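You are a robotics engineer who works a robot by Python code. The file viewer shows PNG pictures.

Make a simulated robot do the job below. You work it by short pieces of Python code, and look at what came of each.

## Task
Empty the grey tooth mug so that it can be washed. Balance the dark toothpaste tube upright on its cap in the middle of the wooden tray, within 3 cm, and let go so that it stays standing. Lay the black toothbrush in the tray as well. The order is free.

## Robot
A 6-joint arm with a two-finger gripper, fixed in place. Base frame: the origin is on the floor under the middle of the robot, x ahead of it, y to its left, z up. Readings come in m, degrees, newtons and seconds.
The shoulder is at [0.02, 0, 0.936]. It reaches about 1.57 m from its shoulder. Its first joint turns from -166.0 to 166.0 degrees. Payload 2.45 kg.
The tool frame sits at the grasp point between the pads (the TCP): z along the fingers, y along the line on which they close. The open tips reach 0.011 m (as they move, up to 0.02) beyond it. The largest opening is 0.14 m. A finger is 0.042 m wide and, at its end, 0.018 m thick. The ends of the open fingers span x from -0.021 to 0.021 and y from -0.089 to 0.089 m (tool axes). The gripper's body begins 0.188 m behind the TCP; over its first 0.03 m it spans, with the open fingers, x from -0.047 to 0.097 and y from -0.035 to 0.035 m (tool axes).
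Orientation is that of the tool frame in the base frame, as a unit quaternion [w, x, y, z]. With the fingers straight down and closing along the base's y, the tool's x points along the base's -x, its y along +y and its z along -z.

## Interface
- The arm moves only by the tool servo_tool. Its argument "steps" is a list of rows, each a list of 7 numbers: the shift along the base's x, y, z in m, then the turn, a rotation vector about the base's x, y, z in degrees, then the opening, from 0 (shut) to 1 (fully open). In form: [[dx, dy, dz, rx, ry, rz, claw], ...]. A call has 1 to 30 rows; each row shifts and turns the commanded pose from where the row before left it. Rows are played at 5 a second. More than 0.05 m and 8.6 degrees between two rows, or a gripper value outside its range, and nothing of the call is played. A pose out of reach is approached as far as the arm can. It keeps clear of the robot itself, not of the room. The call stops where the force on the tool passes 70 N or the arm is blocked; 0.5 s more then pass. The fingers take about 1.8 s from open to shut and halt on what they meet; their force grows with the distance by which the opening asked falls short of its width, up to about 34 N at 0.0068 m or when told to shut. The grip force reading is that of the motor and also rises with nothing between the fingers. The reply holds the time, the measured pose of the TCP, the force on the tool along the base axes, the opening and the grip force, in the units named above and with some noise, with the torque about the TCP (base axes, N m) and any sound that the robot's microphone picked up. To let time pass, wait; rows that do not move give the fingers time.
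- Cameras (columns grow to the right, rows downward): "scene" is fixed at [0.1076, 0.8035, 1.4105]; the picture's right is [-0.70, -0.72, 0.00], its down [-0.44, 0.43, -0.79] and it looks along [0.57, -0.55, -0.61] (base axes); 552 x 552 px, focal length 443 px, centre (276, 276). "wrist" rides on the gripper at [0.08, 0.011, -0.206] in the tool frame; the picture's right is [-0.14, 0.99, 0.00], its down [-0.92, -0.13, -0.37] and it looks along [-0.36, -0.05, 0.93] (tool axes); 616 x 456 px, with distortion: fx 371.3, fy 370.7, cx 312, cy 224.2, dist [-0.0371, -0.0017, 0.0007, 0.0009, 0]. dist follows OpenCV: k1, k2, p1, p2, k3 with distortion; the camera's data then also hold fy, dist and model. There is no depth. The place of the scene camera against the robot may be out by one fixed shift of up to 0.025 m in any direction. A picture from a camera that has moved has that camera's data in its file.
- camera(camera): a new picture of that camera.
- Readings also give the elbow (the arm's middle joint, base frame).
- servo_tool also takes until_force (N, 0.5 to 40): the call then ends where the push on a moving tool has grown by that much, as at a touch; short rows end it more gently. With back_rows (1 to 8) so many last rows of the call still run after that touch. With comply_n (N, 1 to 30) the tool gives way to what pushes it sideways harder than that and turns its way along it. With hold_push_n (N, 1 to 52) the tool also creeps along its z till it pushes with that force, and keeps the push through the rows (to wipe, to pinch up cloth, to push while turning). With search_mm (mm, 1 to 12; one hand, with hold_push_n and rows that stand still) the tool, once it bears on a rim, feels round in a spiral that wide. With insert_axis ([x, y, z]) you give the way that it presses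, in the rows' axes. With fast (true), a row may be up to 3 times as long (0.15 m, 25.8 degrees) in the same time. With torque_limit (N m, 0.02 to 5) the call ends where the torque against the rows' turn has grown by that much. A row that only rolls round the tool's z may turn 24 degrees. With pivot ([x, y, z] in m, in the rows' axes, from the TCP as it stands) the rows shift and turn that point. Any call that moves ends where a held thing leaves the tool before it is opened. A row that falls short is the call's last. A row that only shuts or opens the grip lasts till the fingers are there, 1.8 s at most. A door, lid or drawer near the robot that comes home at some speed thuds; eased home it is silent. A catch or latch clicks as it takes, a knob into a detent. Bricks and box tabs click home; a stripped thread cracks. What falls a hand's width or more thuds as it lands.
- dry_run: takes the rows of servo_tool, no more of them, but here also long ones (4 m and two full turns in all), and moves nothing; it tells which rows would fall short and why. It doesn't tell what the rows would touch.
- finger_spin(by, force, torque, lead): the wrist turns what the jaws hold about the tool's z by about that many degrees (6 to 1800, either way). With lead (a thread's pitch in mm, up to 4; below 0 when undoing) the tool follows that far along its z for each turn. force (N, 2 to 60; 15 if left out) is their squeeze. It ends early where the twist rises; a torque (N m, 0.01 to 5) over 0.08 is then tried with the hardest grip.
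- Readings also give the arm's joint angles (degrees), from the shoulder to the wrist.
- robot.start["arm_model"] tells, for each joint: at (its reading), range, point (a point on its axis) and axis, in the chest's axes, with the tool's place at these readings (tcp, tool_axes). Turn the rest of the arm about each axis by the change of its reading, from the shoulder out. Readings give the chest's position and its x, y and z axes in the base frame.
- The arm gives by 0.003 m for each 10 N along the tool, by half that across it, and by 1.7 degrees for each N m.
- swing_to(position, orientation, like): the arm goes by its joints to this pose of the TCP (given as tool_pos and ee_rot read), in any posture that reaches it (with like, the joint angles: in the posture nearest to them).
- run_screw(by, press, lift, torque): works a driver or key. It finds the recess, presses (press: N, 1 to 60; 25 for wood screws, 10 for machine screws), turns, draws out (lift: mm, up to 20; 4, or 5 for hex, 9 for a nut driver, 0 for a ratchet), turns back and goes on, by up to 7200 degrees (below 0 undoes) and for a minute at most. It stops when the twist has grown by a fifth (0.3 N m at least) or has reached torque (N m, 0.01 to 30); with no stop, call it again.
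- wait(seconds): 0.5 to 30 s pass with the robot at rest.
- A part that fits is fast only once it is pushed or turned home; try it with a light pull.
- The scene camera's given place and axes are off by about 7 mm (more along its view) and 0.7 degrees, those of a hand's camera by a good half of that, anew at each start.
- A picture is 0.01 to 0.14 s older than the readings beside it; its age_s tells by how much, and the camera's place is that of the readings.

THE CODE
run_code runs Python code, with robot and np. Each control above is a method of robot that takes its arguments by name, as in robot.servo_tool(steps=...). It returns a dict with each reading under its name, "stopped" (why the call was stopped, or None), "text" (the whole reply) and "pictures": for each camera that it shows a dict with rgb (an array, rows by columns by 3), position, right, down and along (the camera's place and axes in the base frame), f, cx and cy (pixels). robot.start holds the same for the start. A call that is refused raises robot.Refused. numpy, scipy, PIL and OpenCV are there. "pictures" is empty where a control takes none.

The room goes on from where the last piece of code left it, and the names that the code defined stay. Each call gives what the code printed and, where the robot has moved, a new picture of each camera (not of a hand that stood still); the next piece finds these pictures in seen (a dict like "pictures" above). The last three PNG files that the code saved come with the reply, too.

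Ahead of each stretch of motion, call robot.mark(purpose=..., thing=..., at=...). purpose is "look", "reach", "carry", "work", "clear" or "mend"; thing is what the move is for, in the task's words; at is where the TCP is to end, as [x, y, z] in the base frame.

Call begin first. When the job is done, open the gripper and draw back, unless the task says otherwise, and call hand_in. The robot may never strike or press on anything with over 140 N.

Request:
begin()

```text
The code runs in /workdir/runs/start0.
time_s: 0.0
tool_pos: [0.6473, -0.1375, 1.076]
ee_rot: [0.001, 0.0, 1.0, 0.0]
force: [0.1, 0.2, -0.4]
wrist_torque: [0.01, -0.02, -0.02]
gripper_width: 0.14
finger_force: 0.1
joint angles: [12.1, 8.7, 0.0, 111.3, -0.1, 60.4, -12.1]
elbow: [0.1676, -0.0322, 1.6228]
chest position: [-0.0098, 0.0001, 0.9381]
chest axes: [[1.0, 0.0, 0.0096], [0.0, 1.0, 0.0], [-0.0096, 0.0, 1.0]]
at 0 s; pictures: scene, wrist
```

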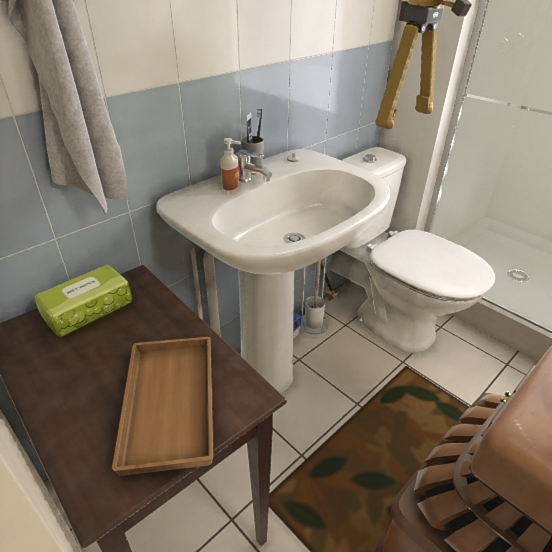

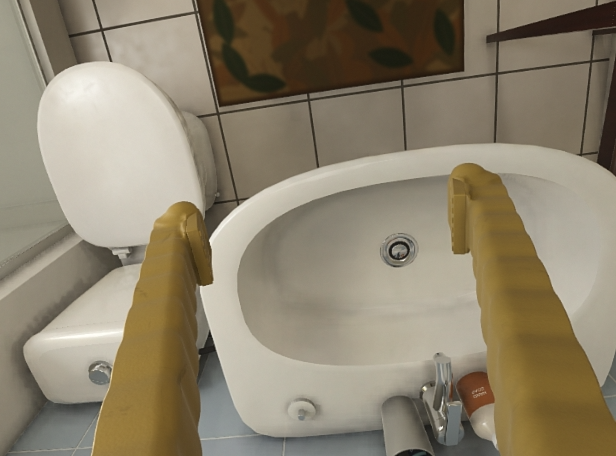

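```python
from PIL import Image
import cv2, json
print(robot.start.keys())
P=robot.start['pictures']
for k,v in P.items():
    print(k,{a:b for a,b in v.items() if a!='rgb'})
print(robot.start['arm_model'])
def crop(img,box,s,name):
    im=Image.fromarray(img).crop(box)
    im=im.resize((im.width*s,im.height*s),Image.BICUBIC); im.save(name)
crop(P['scene']['rgb'],(210,95,310,195),9,'a.png')
crop(P['wrist']['rgb'],(340,340,520,456),5,'b.png')
crop(P['scene']['rgb'],(80,310,260,490),5,'c.png')
```

```text
dict_keys(['stopped', 'text', 'time_s', 'tool_pos', 'ee_rot', 'force', 'wrist_torque', 'gripper_width', 'finger_force', 'joint angles', 'elbow', 'chest position', 'chest axes', 'pictures', 'arm_model'])
scene {'position': array([0.1076, 0.8035, 1.4105]), 'right': array([-0.6981, -0.716 ,  0.    ]), 'down': array([-0.4378,  0.4269, -0.7913]), 'along': array([ 0.5665, -0.5524, -0.6115]), 'f': 443.4, 'cx': 276.0, 'cy': 276.0, 'age_s': 0.09}
wrist {'position': array([ 0.567 , -0.1269,  1.2824]), 'right': array([ 1.376e-01,  9.905e-01, -6.000e-04]), 'down': array([ 0.92  , -0.1276,  0.3704]), 'along': array([ 0.3668, -0.0515, -0.9288]), 'f': 371.3, 'cx': 312.0, 'cy': 224.2, 'fy': 370.7, 'dist': array([-0.0371, -0.0017,  0.0007,  0.0009,  0.    ]), 'model': 'radial', 'age_s': 0.073}
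{'at': [12.14, 8.74, 0.0, 111.31, -0.13, 60.43, -12.07], 'range': [[-164.0, 164.0], [-84.0, 118.0], [0.0, 0.0], [2.0, 147.0], [-164.0, 164.0], [-115.0, 115.0], [-172.0, 172.0]], 'point': [[0.0268, 0.0, -0.2197], [0.0289, 0.0, -0.0025], [0.0621, -0.0067, 0.2048], [0.1859, -0.0324, 0.6806], [0.358, -0.0694, 0.6325], [0.6726, -0.1375, 0.4421], [0.6714, -0.1375, 0.3722]], 'axis': [[-0.0096, 0.0, -1.0], [0.2102, 0.9777, -0.002], [0.0, 0.0, 0.0], [0.2102, 0.9777, -0.002], [0.8414, -0.182, -0.5089], [0.2091, 0.9779, -0.0039], [-0.0181, -0.0002, -0.9998]], 'slides': [False, False, False, False, False, False, False], 'tcp': [0.6668, -0.1375, 0.1222], 'tool_axes': [[-0.9998, 0.0, 0.0181], [0.0, 1.0, -0.0002], [-0.0181, -0.0002, -0.9998]]}
at 0 s; pictures: a.png, b.png, c.png
```

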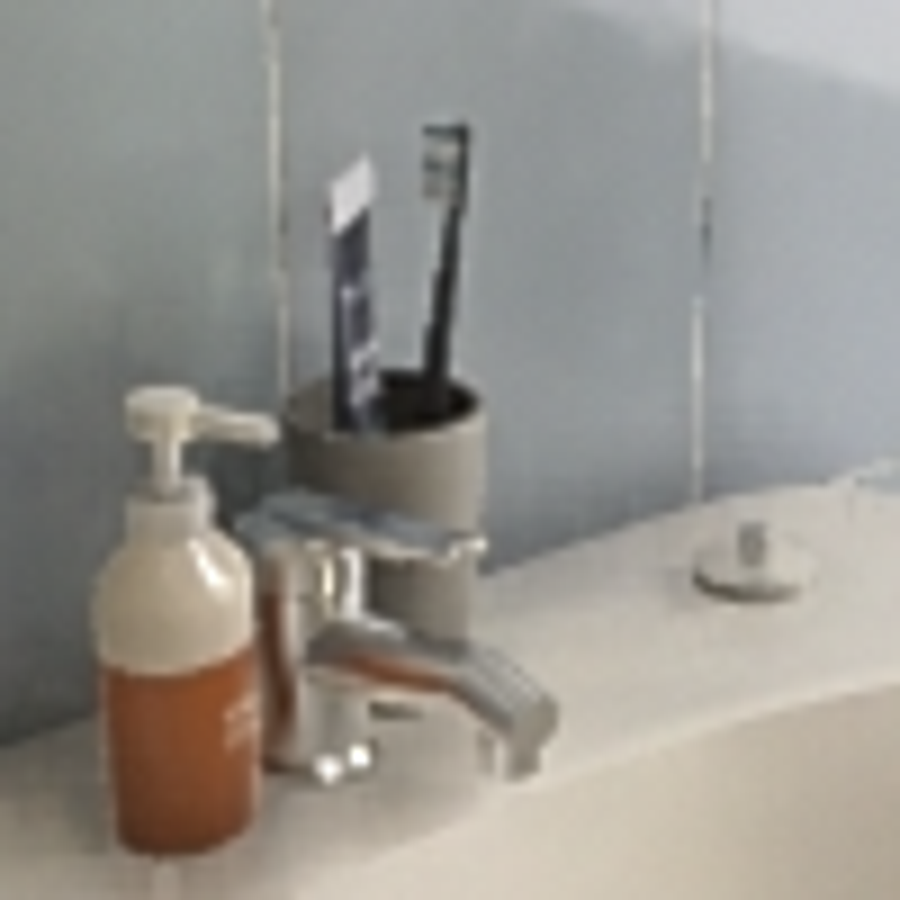

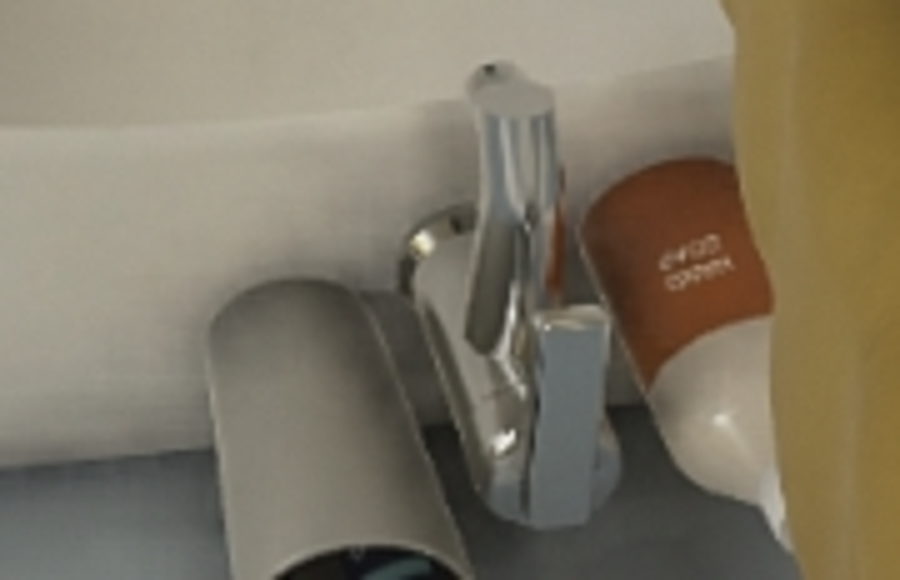

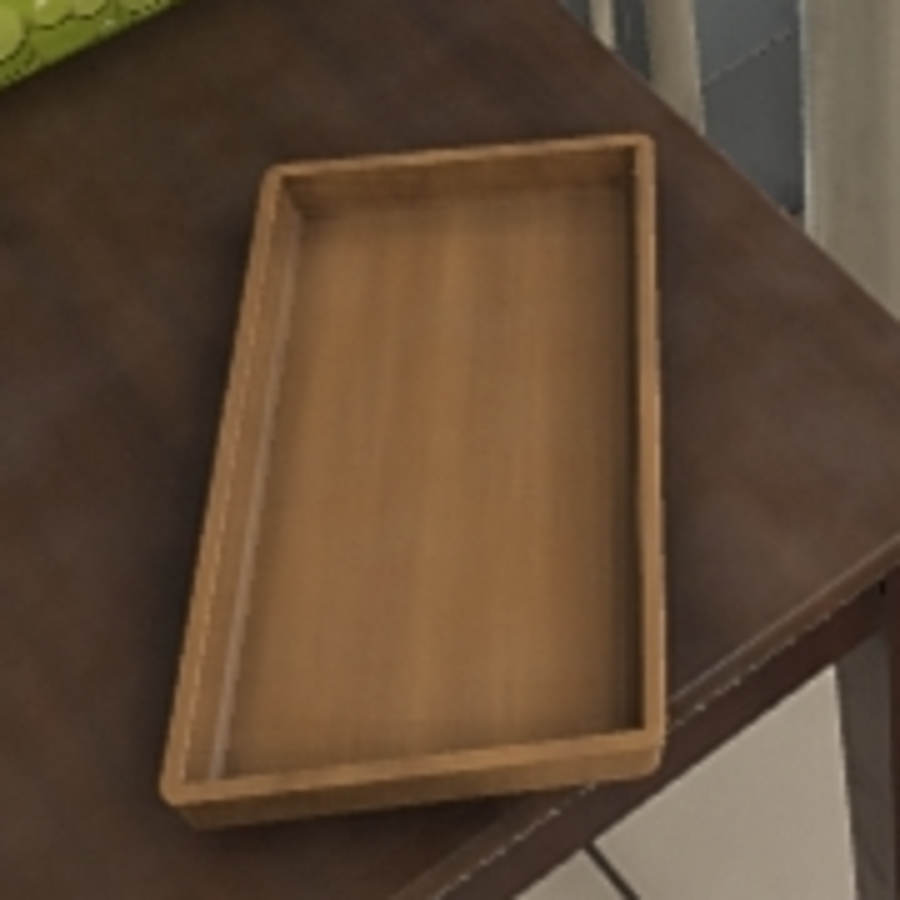

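```python
from scipy.spatial.transform import Rotation as Rot
from scipy.optimize import least_squares
np.set_printoptions(precision=4,suppress=True)
def grab(cam,n=6):
    ps=[robot.camera(camera=cam)['pictures'][cam] for i in range(n)]
    p=dict(ps[-1]); p['rgb']=np.mean([q['rgb'].astype(float) for q in ps],0).round().astype(np.uint8)
    for k in ('position','right','down','along'): p[k]=np.mean([q[k] for q in ps],0)
    return p
def KD(c):
    K=np.array([[c['f'],0,c['cx']],[0,c.get('fy',c['f']),c['cy']],[0,0,1.]]); return K,np.array(c.get('dist',np.zeros(5)),float)
def ray(c,u,v):
    K,D=KD(c); x,y=cv2.undistortPoints(np.array([[[u,v]]],float),K,D)[0,0]
    d=x*c['right']+y*c['down']+c['along']; return np.array(c['position']),d/np.linalg.norm(d)
def proj(c,X):
    X=np.atleast_2d(X)-c['position']; K,D=KD(c)
    Y=np.stack([X@c['right'],X@c['down'],X@c['along']],1)
    return cv2.projectPoints(Y,np.zeros(3),np.zeros(3),K,D)[0][:,0]
def tri(*obs):
    A=np.zeros((3,3));b=np.zeros(3);R=[]
    for c,u,v in obs:
        o,d=ray(c,u,v);M=np.eye(3)-np.outer(d,d);A+=M;b+=M@o;R.append((o,M))
    X=np.linalg.solve(A,b);return X,[round(float(np.linalg.norm(M@(X-o))),4) for o,M in R]
def onz(c,u,v,z):
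    o,d=ray(c,u,v);return o+d*(z-o[2])/d[2]
def onx(c,u,v,x):
    o,d=ray(c,u,v);return o+d*(x-o[0])/d[0]
S0=grab('scene');W0=grab('wrist')
print(robot.camera(camera='scene')['text'])
print('drain',tri((S0,294,237.5),(W0,399,250)))
print('plug top',tri((S0,293.6,153.5),(W0,301,417)))
print('flush',tri((S0,370,157),(W0,99,373)))
print('lever tip',tri((S0,262.5,155.5),(W0,454,403)))
print('mug rim front',tri((S0,259.5,141.5),(W0,414,446)))
print('rug corner',tri((S0,406,366),(W0,219,107)))
print('rug corner',tri((S0,267,497),(W0,464,71)))
print('leg',tri((S0,261,545),(W0,487,39)))
crop(S0['rgb'],(210,95,310,195),9,'a.png')
crop(S0['rgb'],(0,0,552,552),2,'b.png')
crop(W0['rgb'],(0,0,616,456),2,'c.png')
```

```text
taken
drain (array([ 0.8695, -0.0145,  0.6926]), [0.0001, 0.0001])
plug top (array([ 1.0736, -0.2168,  0.8386]), [0.003, 0.003])
flush (array([ 1.048 , -0.6275,  0.7137]), [0.0034, 0.0034])
lever tip (array([0.9845, 0.0026, 0.9207]), [0.0019, 0.0019])
mug rim front (array([ 1.0553, -0.0525,  0.9255]), [0.0003, 0.0003])
rug corner (array([ 0.6155, -0.453 , -0.0255]), [0.0003, 0.0003])
rug corner (array([0.6107, 0.3537, 0.0174]), [0.0012, 0.0012])
leg (array([ 0.5297,  0.4474, -0.0254]), [0.0051, 0.0051])
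at 0 s; pictures: a.png, b.png, c.png
```

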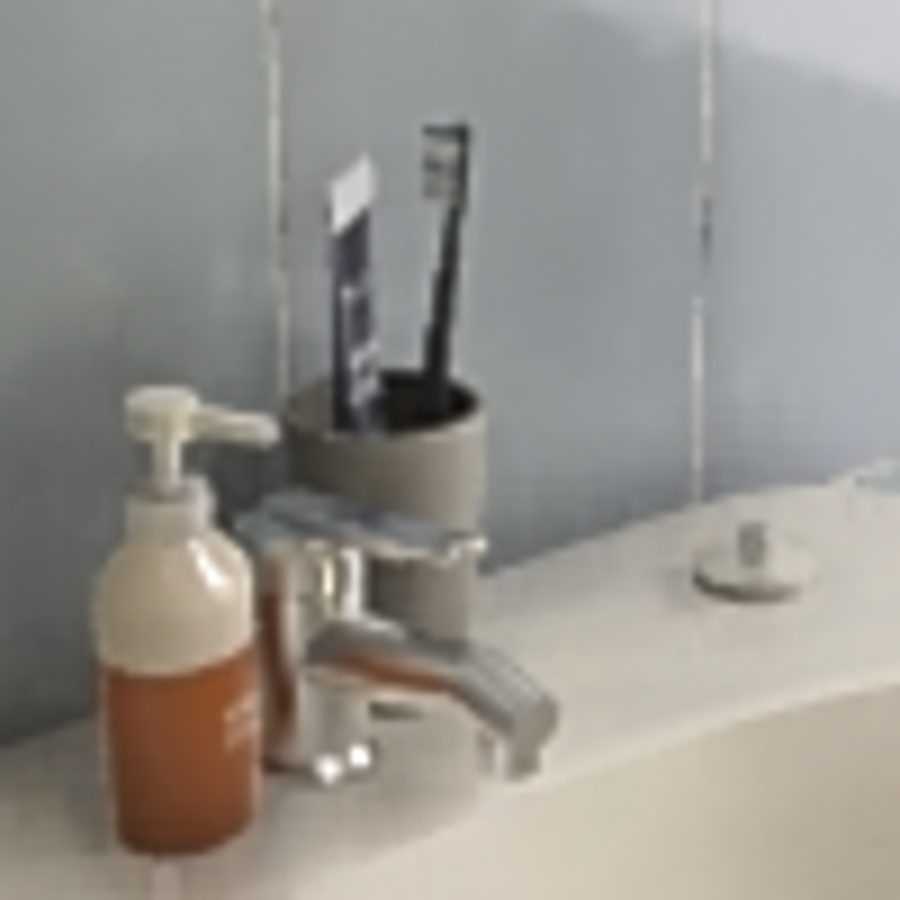

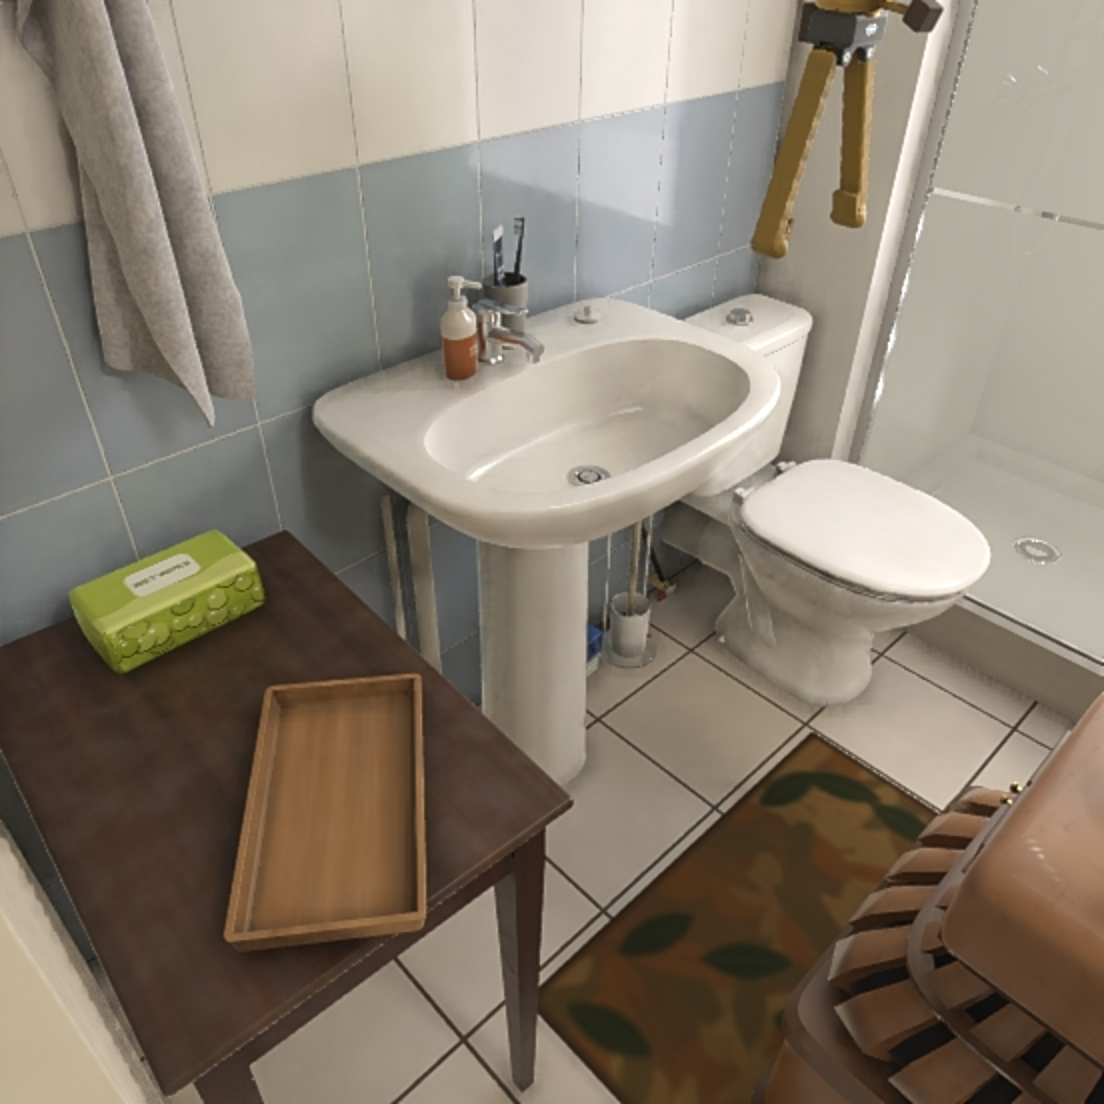

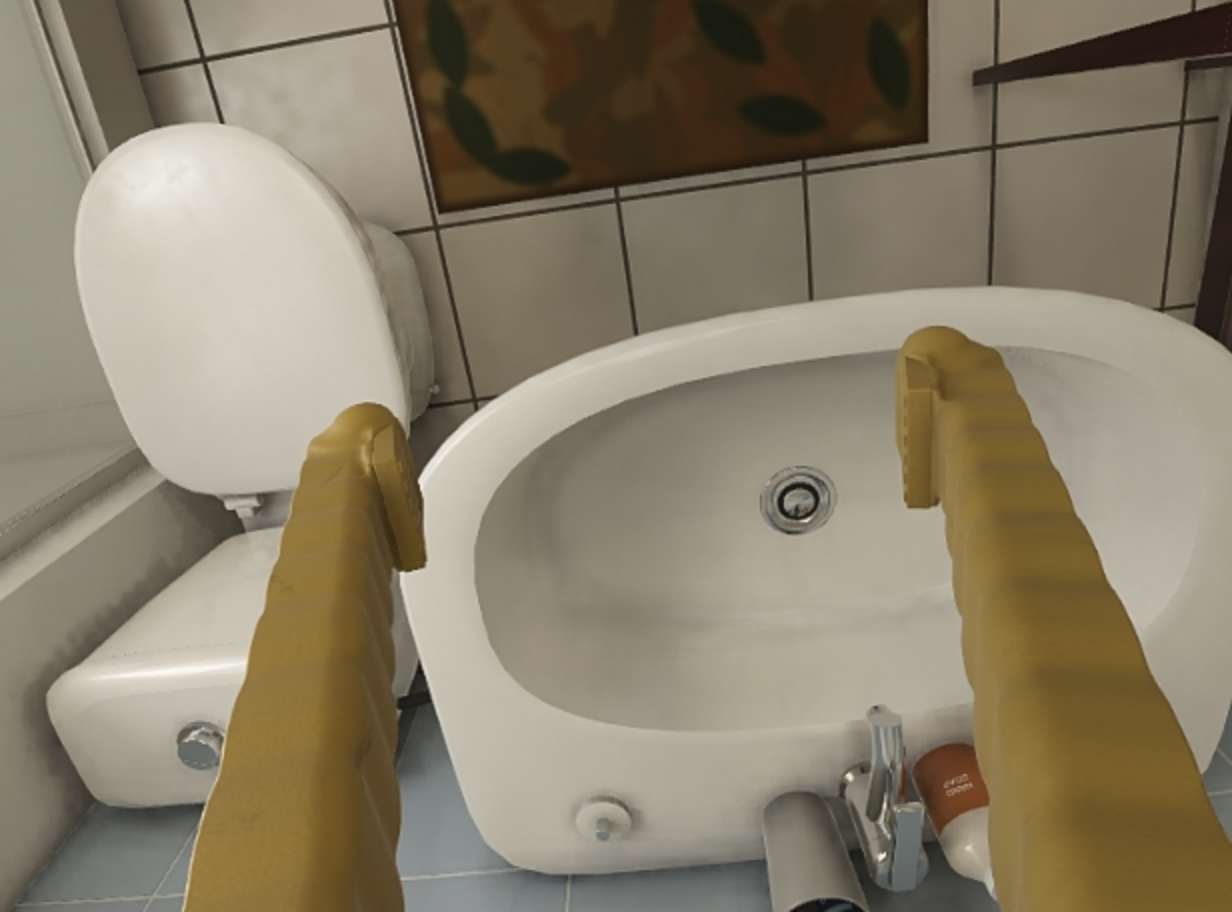

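```python
print('mug centre',onz(S0,252.6,139.5,0.925),onz(S0,241,139.5,0.925),onz(S0,264,139.5,0.925))
for x in (1.06,1.08,1.10,1.12):
    print(x,'brush top',onx(S0,261,108.5,x),'brush at rim',onx(S0,258,137,x),'tube top',onx(S0,248.6,113,x))
# wall: tile joint
print('wall', tri((S0,287.8,148),(W0,284.5,440)))
for x in (1.13,1.15,1.17): print(onx(S0,288,140,x),onx(W0,284,448,x),onx(S0,240,0,x))
print('leg',onz(S0,261.5,543,0),onz(W0,488,38,0))
for z in (0.6,0.65,0.7,0.75):
    T=[onz(S0,u,v,z) for u,v in [(133,343),(210.5,336.5),(213,456.5),(112,468)]]
    print(z,'corner',onz(S0,286,401,z),onz(S0,143,265,z),'tray',np.mean(T,0),[round(np.linalg.norm(T[i]-T[(i+1)%4]),3) for i in range(4)],T[1]-T[2])
def Rq(q): return Rot.from_quat([q[1],q[2],q[3],q[0]])
def tool(yaw,pitch,roll=0):
    # pitch below horizontal; camera underneath
    return Rot.from_euler('z',yaw,degrees=True)*Rot.from_euler('y',90+pitch,degrees=True)*Rot.from_euler('z',roll,degrees=True)
print(tool(0,90).as_matrix(),tool(0,35).as_matrix())
cur={'p':np.array(robot.start['tool_pos']),'R':Rq(robot.start['ee_rot']),'g':1.0}
def rows_to(p,R,g,frm=None,vmax=0.04,wmax=7.5,n=None):
    f=frm or cur
    dp=np.array(p)-f['p']; rv=(R*f['R'].inv()).as_rotvec(degrees=True)
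    n=n or max(1,int(np.ceil(max(np.linalg.norm(dp)/vmax,np.linalg.norm(rv)/wmax))))
    return [[*(dp/n),*(rv/n),f['g']+(g-f['g'])*(i+1)/n] for i in range(n)]
print(robot.dry_run(steps=[[float(a) for a in r] for r in rows_to([1.1,-0.08,0.98],tool(0,35),0.4)])['text'])
```

```text
mug centre [ 1.0817 -0.049   0.925 ] [ 1.1058 -0.0243  0.925 ] [ 1.058  -0.0733  0.925 ]
1.06 brush top [ 1.06   -0.0656  1.0165] brush at rim [ 1.06   -0.0514  0.9377] tube top [ 1.06   -0.0185  1.0142]
1.08 brush top [ 1.08   -0.0839  1.0082] brush at rim [ 1.08   -0.0694  0.9278] tube top [ 1.08   -0.0358  1.0059]
1.1 brush top [ 1.1    -0.1021  0.9999] brush at rim [ 1.1    -0.0873  0.9178] tube top [ 1.1    -0.053   0.9976]
1.12 brush top [ 1.12   -0.1204  0.9916] brush at rim [ 1.12   -0.1053  0.9079] tube top [ 1.12   -0.0703  0.9893]
wall (array([ 1.1377, -0.2556,  0.828 ]), [0.0025, 0.0025])
[ 1.13   -0.2501  0.8575] [ 1.13   -0.2529  0.8523] [ 1.13   -0.064   1.2747]
[ 1.15   -0.2707  0.8467] [ 1.15   -0.2573  0.837 ] [ 1.15   -0.081   1.2721]
[ 1.17   -0.2913  0.8359] [ 1.17   -0.2618  0.8217] [ 1.17   -0.0979  1.2694]
leg [0.5298 0.451  0.    ] [0.5234 0.4368 0.    ]
0.6 corner [0.5226 0.3682 0.6   ] [1.185  0.3266 0.6   ] tray [0.7211 0.541  0.6   ] [np.float64(0.192), np.float64(0.329), np.float64(0.192), np.float64(0.33)] [ 0.2639 -0.1972 -0.    ]
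0.65 corner [0.497  0.3951 0.65  ] [1.1185 0.3561 0.65  ] tray [0.6833 0.5572 0.65  ] [np.float64(0.181), np.float64(0.309), np.float64(0.18), np.float64(0.31)] [ 0.2476 -0.185  -0.    ]
0.7 corner [0.4714 0.4219 0.7   ] [1.0521 0.3855 0.7   ] tray [0.6454 0.5734 0.7   ] [np.float64(0.169), np.float64(0.289), np.float64(0.169), np.float64(0.29)] [ 0.2313 -0.1728  0.    ]
0.75 corner [0.4458 0.4488 0.75  ] [0.9856 0.4149 0.75  ] tray [0.6076 0.5896 0.75  ] [np.float64(0.157), np.float64(0.268), np.float64(0.157), np.float64(0.269)] [ 0.215  -0.1607  0.    ]
[[-1.  0.  0.]
 [ 0.  1.  0.]
 [-0.  0. -1.]] [[-0.5736  0.      0.8192]
 [ 0.      1.      0.    ]
 [-0.8192  0.     -0.5736]]
every row is in reach
at 0 s; pictures: scene, wrist
```

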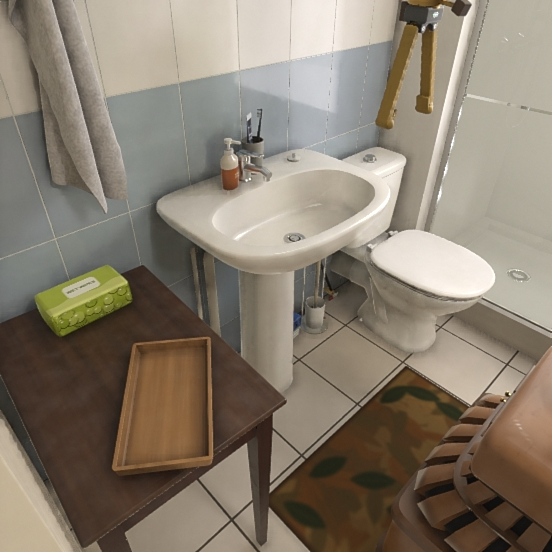

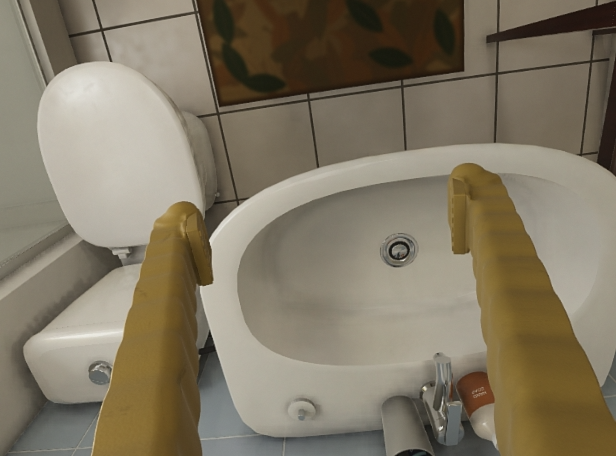

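```python
from scipy.spatial.transform import Slerp
from scipy.interpolate import PchipInterpolator
def plan(wps,vmax=0.04,wmax=7.0,ramp=2,frm=None):
    """wps: list of (p,R,g); smooth path through them with eased ends"""
    f=frm or cur
    Ps=np.array([f['p']]+[np.array(w[0],float) for w in wps]); Rs=[f['R']]+[w[1] for w in wps]; Gs=[f['g']]+[w[2] for w in wps]
    t=[0]
    for i in range(len(wps)):
        t.append(t[-1]+max(np.linalg.norm(Ps[i+1]-Ps[i])/vmax,np.degrees((Rs[i+1]*Rs[i].inv()).magnitude())/wmax,1e-3))
    t=np.array(t); fp=PchipInterpolator(t,Ps); fr=Slerp(t,Rot.concatenate(Rs))
    n=max(1,int(np.ceil(t[-1])))
    while True:
        w=np.array([min(1,(i+1)/(ramp+1),(n-i)/(ramp+1)) for i in range(n)])
        s=np.clip(np.concatenate([[0],np.cumsum(w)])/w.sum()*t[-1],0,t[-1])
        pp=fp(s); rr=fr(s); gg=np.interp(s,t,Gs)
        rows=np.array([[*(pp[i+1]-pp[i]),*(rr[i+1]*rr[i].inv()).as_rotvec(degrees=True),gg[i+1]] for i in range(n)])
        if np.linalg.norm(rows[:,:3],axis=1).max()<=min(0.0495,vmax*1.2) and np.linalg.norm(rows[:,3:6],axis=1).max()<=min(8.5,wmax*1.2): break
        n+=1
    return rows.tolist()
def show(r):
    print({k:r[k] for k in ('stopped','time_s','tool_pos','ee_rot','force','wrist_torque','gripper_width','finger_force','joint angles')})
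def play(rows,**kw):
    for i in range(0,len(rows),30):
        ch=rows[i:i+30]; r=robot.servo_tool(steps=ch,**kw)
        if r['stopped']:
            cur.update(p=np.array(r['tool_pos']),R=Rq(r['ee_rot']),g=ch[-1][6]); print(r['text']); return r
        for a in ch:
            cur['p']=cur['p']+a[:3]; cur['R']=Rot.from_rotvec(a[3:6],degrees=True)*cur['R']; cur['g']=a[6]
    print(r['text']); return r
tp=[0.975,-0.085,1.06]
rows=plan([(tp,tool(0,40),0.5)]); print(len(rows))
robot.mark(purpose='reach',thing='black toothbrush',at=tp)
r=play(rows)
W1=grab('wrist');S1=grab('scene')
crop(W1['rgb'],(0,0,616,456),2,'c.png')
```

```text
9
time_s: 3.6
tool_pos: [0.9759, -0.0859, 1.0584]
ee_rot: [0.42, 0.001, 0.908, -0.001]
force: [-1.0, -0.1, -0.3]
wrist_torque: [-0.01, 0.01, -0.02]
gripper_width: 0.0695
finger_force: 0.1
joint angles: [6.7, 19.7, 0.0, 111.2, 88.0, 5.0, -92.3]
elbow: [0.2998, -0.0349, 1.5767]
joints allow a turn about the tool's z of: [280.0, -80.0]
chest position: [-0.0098, 0.0001, 0.9381]
chest axes: [[1.0, 0.0, 0.0095], [0.0, 1.0, 0.0], [-0.0095, 0.0, 1.0]]
at 4 s; pictures: scene, wrist, c.png
```

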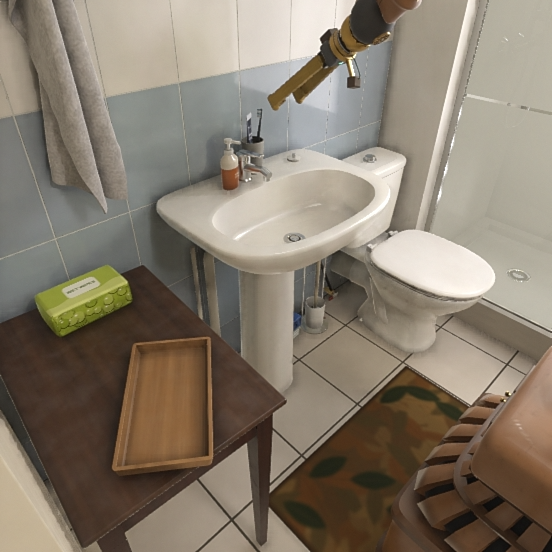

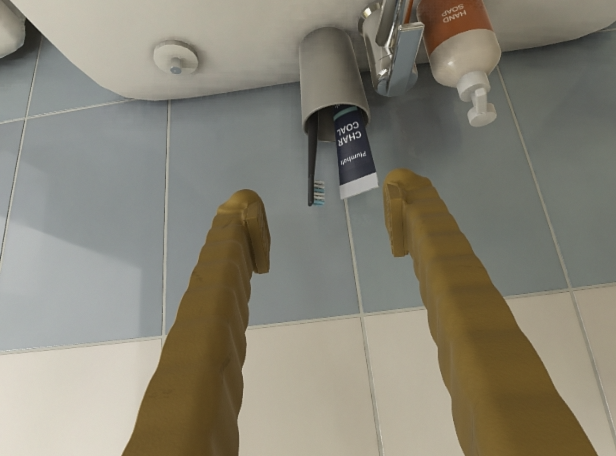

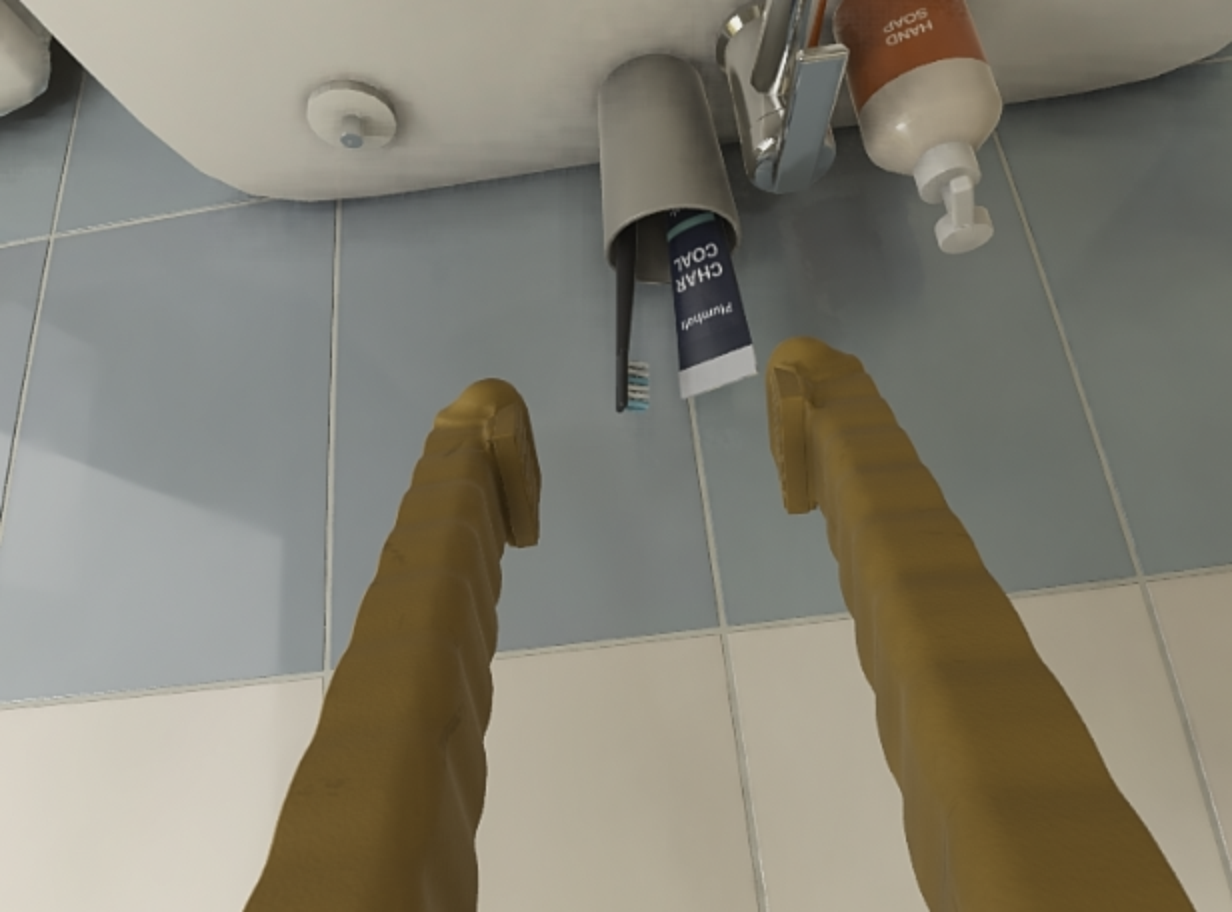

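```python
from PIL import ImageDraw
def gcrop(img,box,s,name,step=10,pts=None,gamma=1.0):
    a=(255*(img/255.)**gamma).astype(np.uint8)
    im=Image.fromarray(a).crop(box); im=im.resize((im.width*s,im.height*s),Image.BICUBIC); d=ImageDraw.Draw(im)
    for u in range((box[0]//step+1)*step,box[2],step):
        x=(u-box[0]+.5)*s; d.line([(x,0),(x,8)],fill='red'); d.text((x-8,10),str(u),fill='red')
        for v in range((box[1]//step+1)*step,box[3],step):
            y=(v-box[1]+.5)*s; d.ellipse([x-1,y-1,x+1,y+1],fill='red')
    for v in range((box[1]//step+1)*step,box[3],step):
        y=(v-box[1]+.5)*s; d.text((2,y-5),str(v),fill='red')
    if pts is not None:
        for u,v in pts:
            x=(u-box[0]+.5)*s;y=(v-box[1]+.5)*s; d.ellipse([x-2,y-2,x+2,y+2],fill='lime')
    im.save(name)
gcrop(W1['rgb'],(280,90,410,220),8,'a.png',gamma=0.7)
gcrop(S1['rgb'],(215,85,310,170),11,'b.png',pts=proj(S1,np.array(r['tool_pos'])+np.array([[0,0,0],[0,.035,0],[0,-.035,0]])))
```

```text
at 4 s; pictures: a.png, b.png
```

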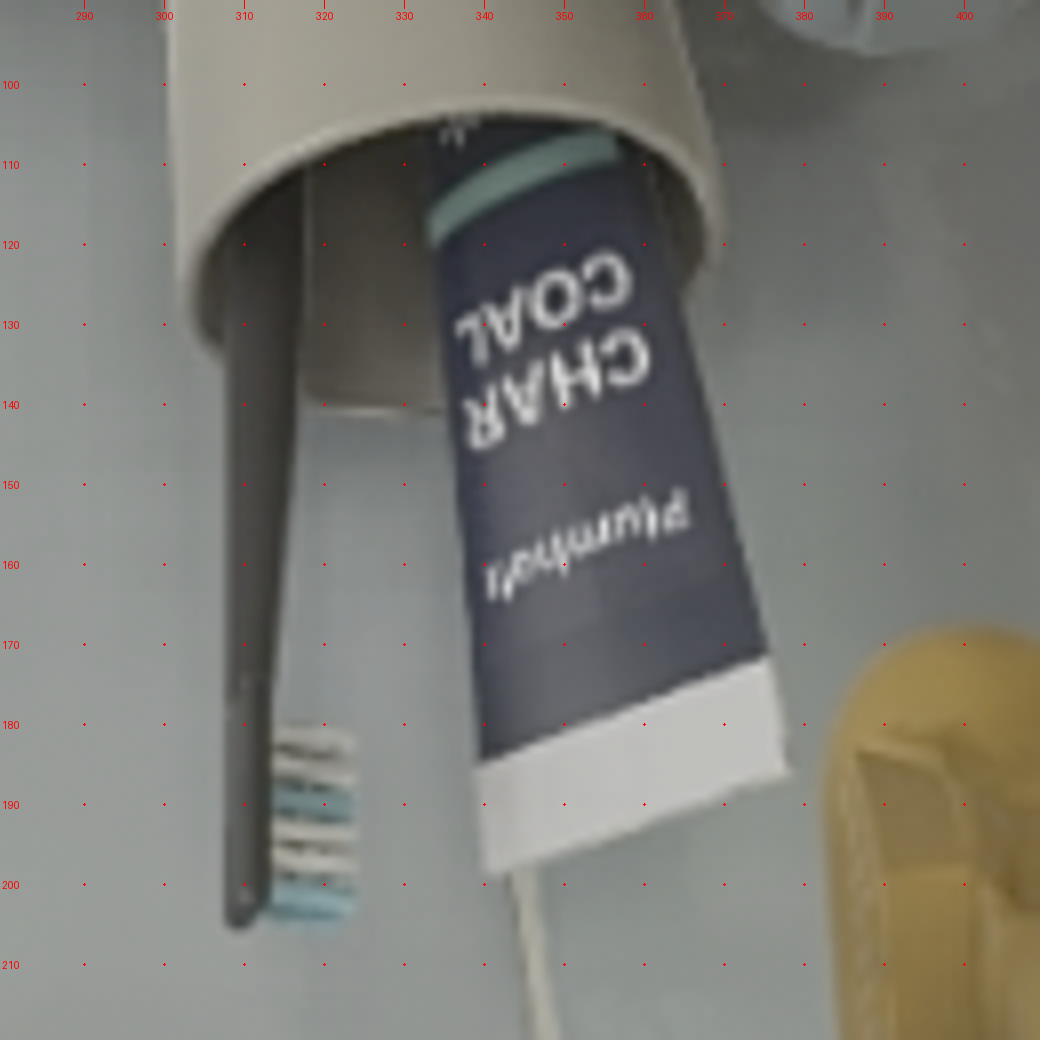

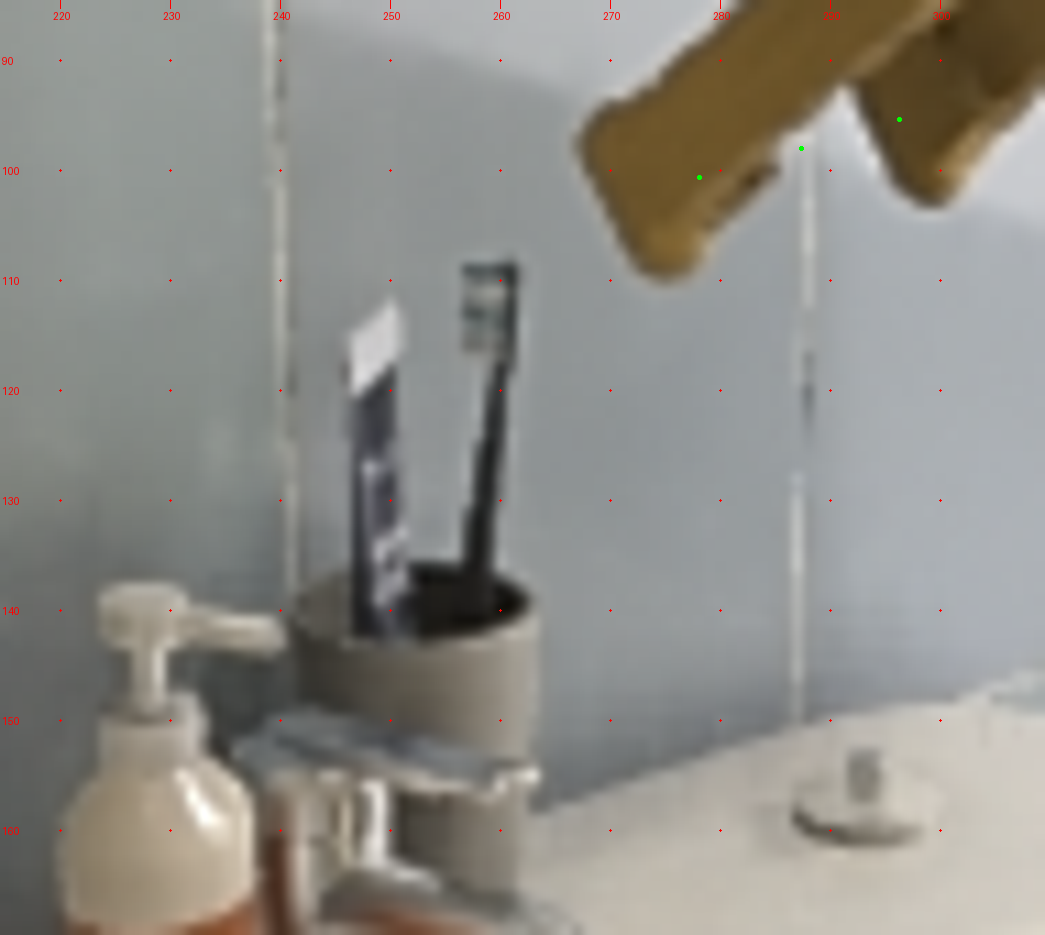

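```python
print('plug W0W1',tri((W0,301,417),(W1,175.3,70.3)),tri((S1,293,153),(W1,175.3,70.3)))
print('lever',tri((W0,454.5,403),(W1,410.5,25)),tri((S1,261.5,155.5),(W1,410.5,25)))
print('tile',tri((S1,239.3,70.5),(W1,361,314.5)),tri((S1,290,60.5),(W1,163.5,336)),tri((S1,179,83),(W1,570,289)))
print('brush top',tri((S1,261,108.5),(W1,310,205)))
print('brush head bottom',tri((S1,260.3,116.7),(W1,310.5,180)))
print('crimp L',tri((S1,246,115),(W1,378,186)))
print('crimp R',tri((S1,250.8,111.8),(W1,340.3,199)))
print('crimp L2',tri((S1,246.3,120.5),(W1,375.5,171.3)))
print('crimp R2',tri((S1,251,117),(W1,339,185)))
def line3(c1,a1,b1,c2,a2,b2):
    pl=[]
    for c,a,b in((c1,a1,b1),(c2,a2,b2)):
        o,d1=ray(c,*a);_,d2=ray(c,*b);n=np.cross(d1,d2);n/=np.linalg.norm(n);pl.append((n,n@o))
    d=np.cross(pl[0][0],pl[1][0]);d/=np.linalg.norm(d);d*=np.sign(d[2])
    return d,lambda z:np.linalg.solve([pl[0][0],pl[1][0],[0,0,1]],[pl[0][1],pl[1][1],z])
db,fb=line3(S1,(261,108.5),(257.7,137),W1,(310,205),(312.5,120))
print(db,[fb(z) for z in(0.83,.925,.96,1.0)])
dt,ft=line3(S1,(248.4,113.4),(249.3,140),W1,(359.1,192.5),(347.3,113))
print(dt,[ft(z) for z in(0.83,.925,.96,1.0)])
rim=[(302,126),(310,111.5),(325,103.5),(340,101.5),(355,104),(365,111),(369,119),(320,140.5),(333,141.3),(305,133)]
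for z in(.915,.92,.925,.93):
    Q=np.array([onz(W1,u,v,z) for u,v in rim])[:,:2]
    s=least_squares(lambda a:np.linalg.norm(Q-a[:2],axis=1)-a[2],[1.08,-.05,.035]);print(z,s.x,np.abs(s.fun).max(),onz(W0,413,445.5,z))
print('pump',tri((S1,227.5,138.5),(W1,482,117)))
```

```text
plug W0W1 (array([ 1.0644, -0.2137,  0.8467]), [0.0029, 0.0029]) (array([ 1.0717, -0.2163,  0.8375]), [0.0014, 0.0014])
lever (array([ 0.9089, -0.0217,  0.9881]), [0.0014, 0.0014]) (array([0.9833, 0.0035, 0.917 ]), [0.0031, 0.0031])
tile (array([ 1.1374, -0.0565,  1.1045]), [0.0013, 0.0013]) (array([ 1.1273, -0.2498,  1.1043]), [0.0007, 0.0007]) (array([1.1385, 0.1446, 1.1054]), [0.0024, 0.0024])
brush top (array([ 1.0874, -0.0909,  1.0042]), [0.0009, 0.0009])
brush head bottom (array([ 1.087 , -0.0877,  0.9802]), [0.0019, 0.0019])
crimp L (array([ 1.0805, -0.0271,  0.9992]), [0.0029, 0.0029])
crimp R (array([ 1.0998, -0.0619,  0.9977]), [0.0014, 0.0014])
crimp L2 (array([ 1.0799, -0.027 ,  0.9842]), [0.0025, 0.0025])
crimp R2 (array([ 1.0989, -0.0613,  0.9832]), [0.0013, 0.0013])
[-0.0731 -0.1214  0.9899] [array([ 1.1009, -0.0697,  0.83  ]), array([ 1.0939, -0.0814,  0.925 ]), array([ 1.0913, -0.0857,  0.96  ]), array([ 1.0883, -0.0906,  1.    ])]
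[ 0.0059 -0.01    0.9999] [array([ 1.0895, -0.0423,  0.83  ]), array([ 1.09  , -0.0432,  0.925 ]), array([ 1.0902, -0.0436,  0.96  ]), array([ 1.0905, -0.044 ,  1.    ])]
0.915 [ 1.0936 -0.0567  0.0342] 0.0011749527183135405 [ 1.0688 -0.0516  0.915 ]
0.92 [ 1.086  -0.0571  0.0334] 0.0011477670384752378 [ 1.062  -0.0526  0.92  ]
0.925 [ 1.0785 -0.0575  0.0327] 0.0011205815575460534 [ 1.0552 -0.0536  0.925 ]
0.93 [ 1.0709 -0.0579  0.0319] 0.001093396035609595 [ 1.0484 -0.0547  0.93  ]
pump (array([1.051 , 0.0666, 0.9621]), [0.0044, 0.0044])
at 4 s; pictures: none, as the robot has not moved
```

```python
gcrop(W0['rgb'],(140,190,240,300),9,'a.png',gamma=0.7)
gcrop(W1['rgb'],(200,160,450,290),5,'b.png',gamma=0.6)
R1=Rq(r['ee_rot']);p1=np.array(r['tool_pos'])
CT=dict(W1);CT['position']=R1.inv().apply(W1['position']-p1)
for k in('right','down','along'):CT[k]=R1.inv().apply(W1[k])
print({k:CT[k] for k in('position','right','down','along')})
for y in(-.07,-.035,.035):
    print(y,proj(CT,[[x,y,z] for x in(.015,-.015) for z in(-.015,0,.015)]).round(1).tolist())
gcrop(S1['rgb'],(260,0,430,120),6,'c.png',gamma=0.7)
```

```text
{'position': array([ 0.0799,  0.0119, -0.2064]), 'right': array([-0.1361,  0.9907, -0.0015]), 'down': array([-0.92  , -0.1269, -0.3708]), 'along': array([-0.3675, -0.0491,  0.9288])}
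-0.07 [[181.7, 222.7], [189.9, 213.5], [197.1, 205.3], [195.2, 269.8], [202.2, 258.2], [208.3, 247.9]]
-0.035 [[243.1, 214.6], [247.5, 205.8], [251.3, 198.0], [253.7, 262.7], [257.2, 251.3], [260.3, 241.3]]
0.035 [[370.2, 198.1], [366.4, 190.2], [363.0, 183.2], [374.4, 247.8], [370.5, 237.2], [367.0, 227.8]]
at 4 s; pictures: a.png, b.png, c.png
```

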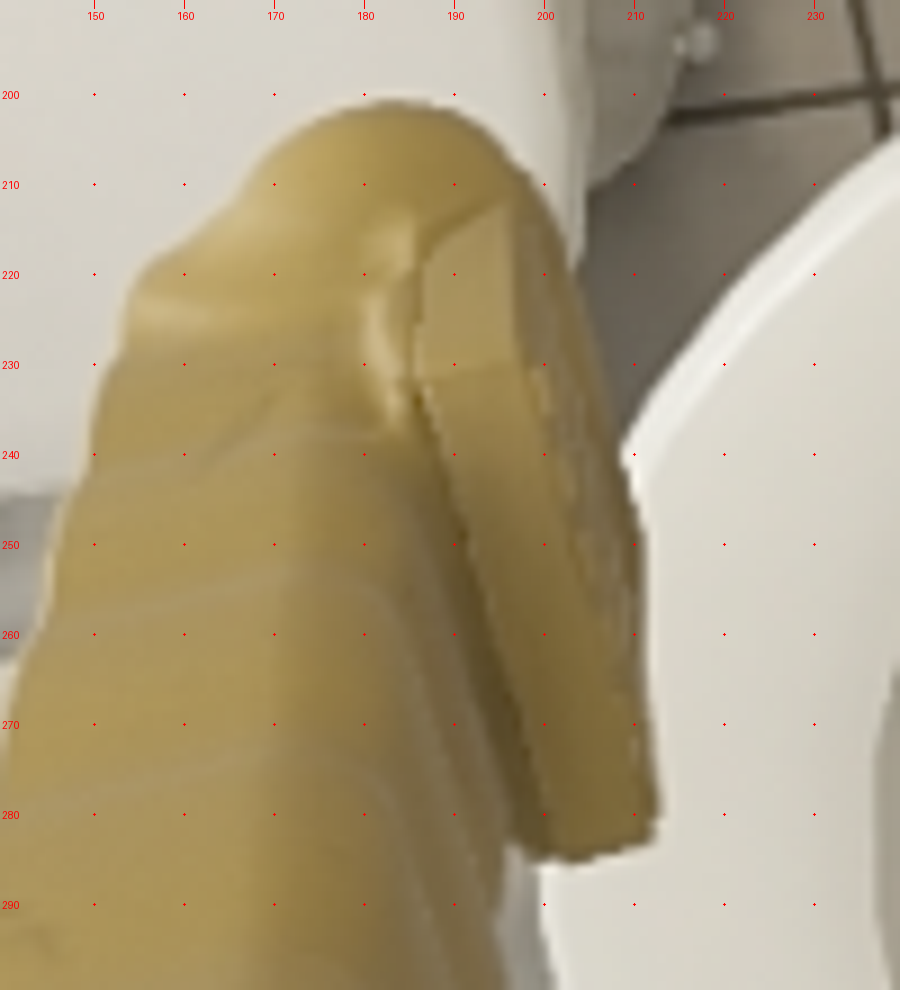

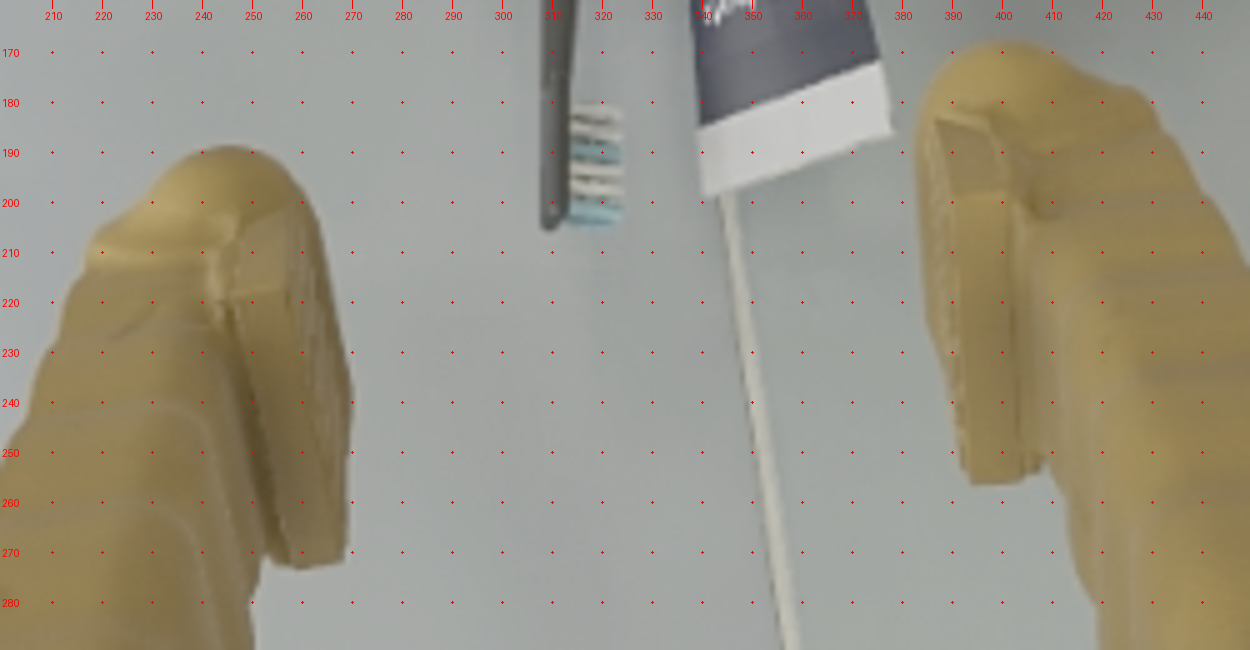

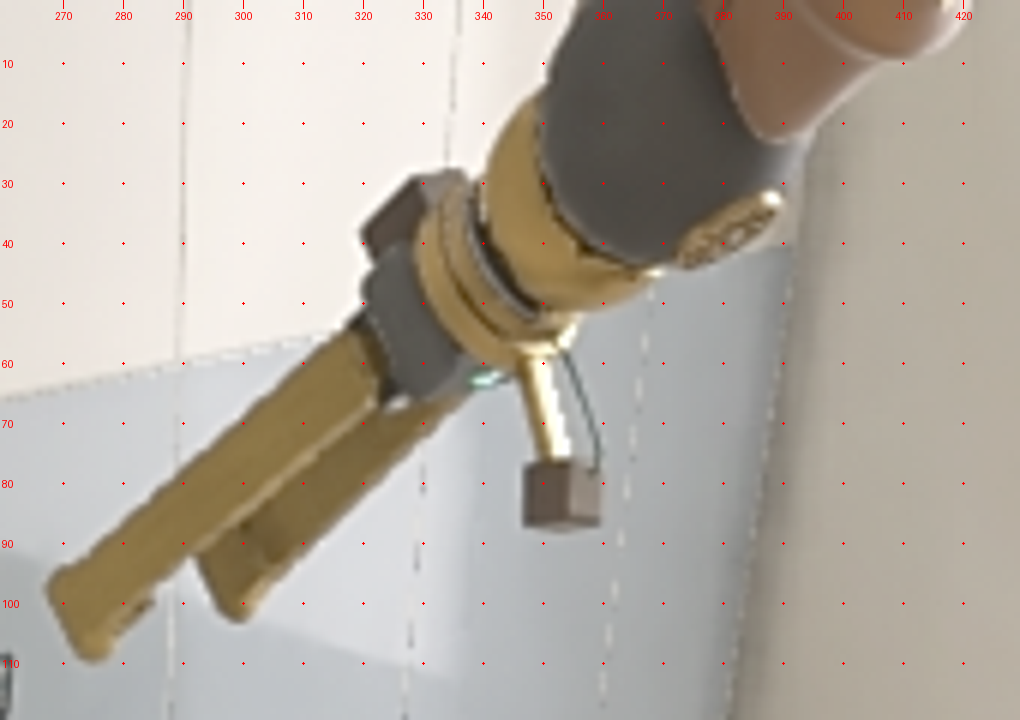

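```python
def patches(items,name,h=10,s=10,cols=6,gamma=0.8):
    W=(2*h+1)*s; rowsn=(len(items)+cols-1)//cols
    out=Image.new('RGB',(cols*W,rowsn*W))
    for i,(lab,c,u,v) in enumerate(items):
        a=(255*(c['rgb']/255.)**gamma).astype(np.uint8)
        M=np.array([[1/s,0,u-(W-1)/2/s],[0,1/s,v-(W-1)/2/s]])
        p=Image.fromarray(cv2.warpAffine(a,M,(W,W),flags=cv2.INTER_CUBIC|cv2.WARP_INVERSE_MAP)); d=ImageDraw.Draw(p)
        m=(W-1)/2; d.ellipse([m-2,m-2,m+2,m+2],fill='red'); d.text((3,3),f'{lab} {u:.1f},{v:.1f}',fill='red'); d.rectangle([0,0,W-1,W-1],outline='white')
        out.paste(p,((i%cols)*W,(i//cols)*W))
    out.save(name)
V={'S':S1,'W0':W0,'W1':W1}
L={'f1':{'S':(403,361.3),'W0':(218,113.5)},
   'f2':{'S':(358,404),'W0':(309,99.5)},
   'f3':{'S':(302,455.5),'W0':(402,86)},
   'f4':{'S':(232,519.5),'W0':(496.7,73.3)},
   'f5':{'S':(345.5,325),'W0':(237,200)},
   'drain':{'S':(294,237.5),'W0':(398.5,249.7)},
   'plug':{'S':(293,153),'W0':(301,417),'W1':(175.3,70.3)},
   'w1':{'S':(239.3,70),'W1':(361,314.5)},
   'w2':{'S':(289.5,60.5),'W1':(163.5,336)},
   'w3':{'S':(178.5,83),'W1':(570,289)},
   'w4':{'S':(326,140.5),'W1':(25.5,118),'W0':(88,448)},
   'flush':{'S':(370,156.5),'W0':(98,376)},
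   'pump':{'S':(227.5,138.5),'W1':(482,118)},
   }
patches([(k+n,V[n],*uv) for k,o in L.items() for n,uv in o.items()],'a.png')
gcrop(W0['rgb'],(420,155,520,265),9,'b.png',gamma=0.7)
```

```text
at 4 s; pictures: a.png, b.png
```

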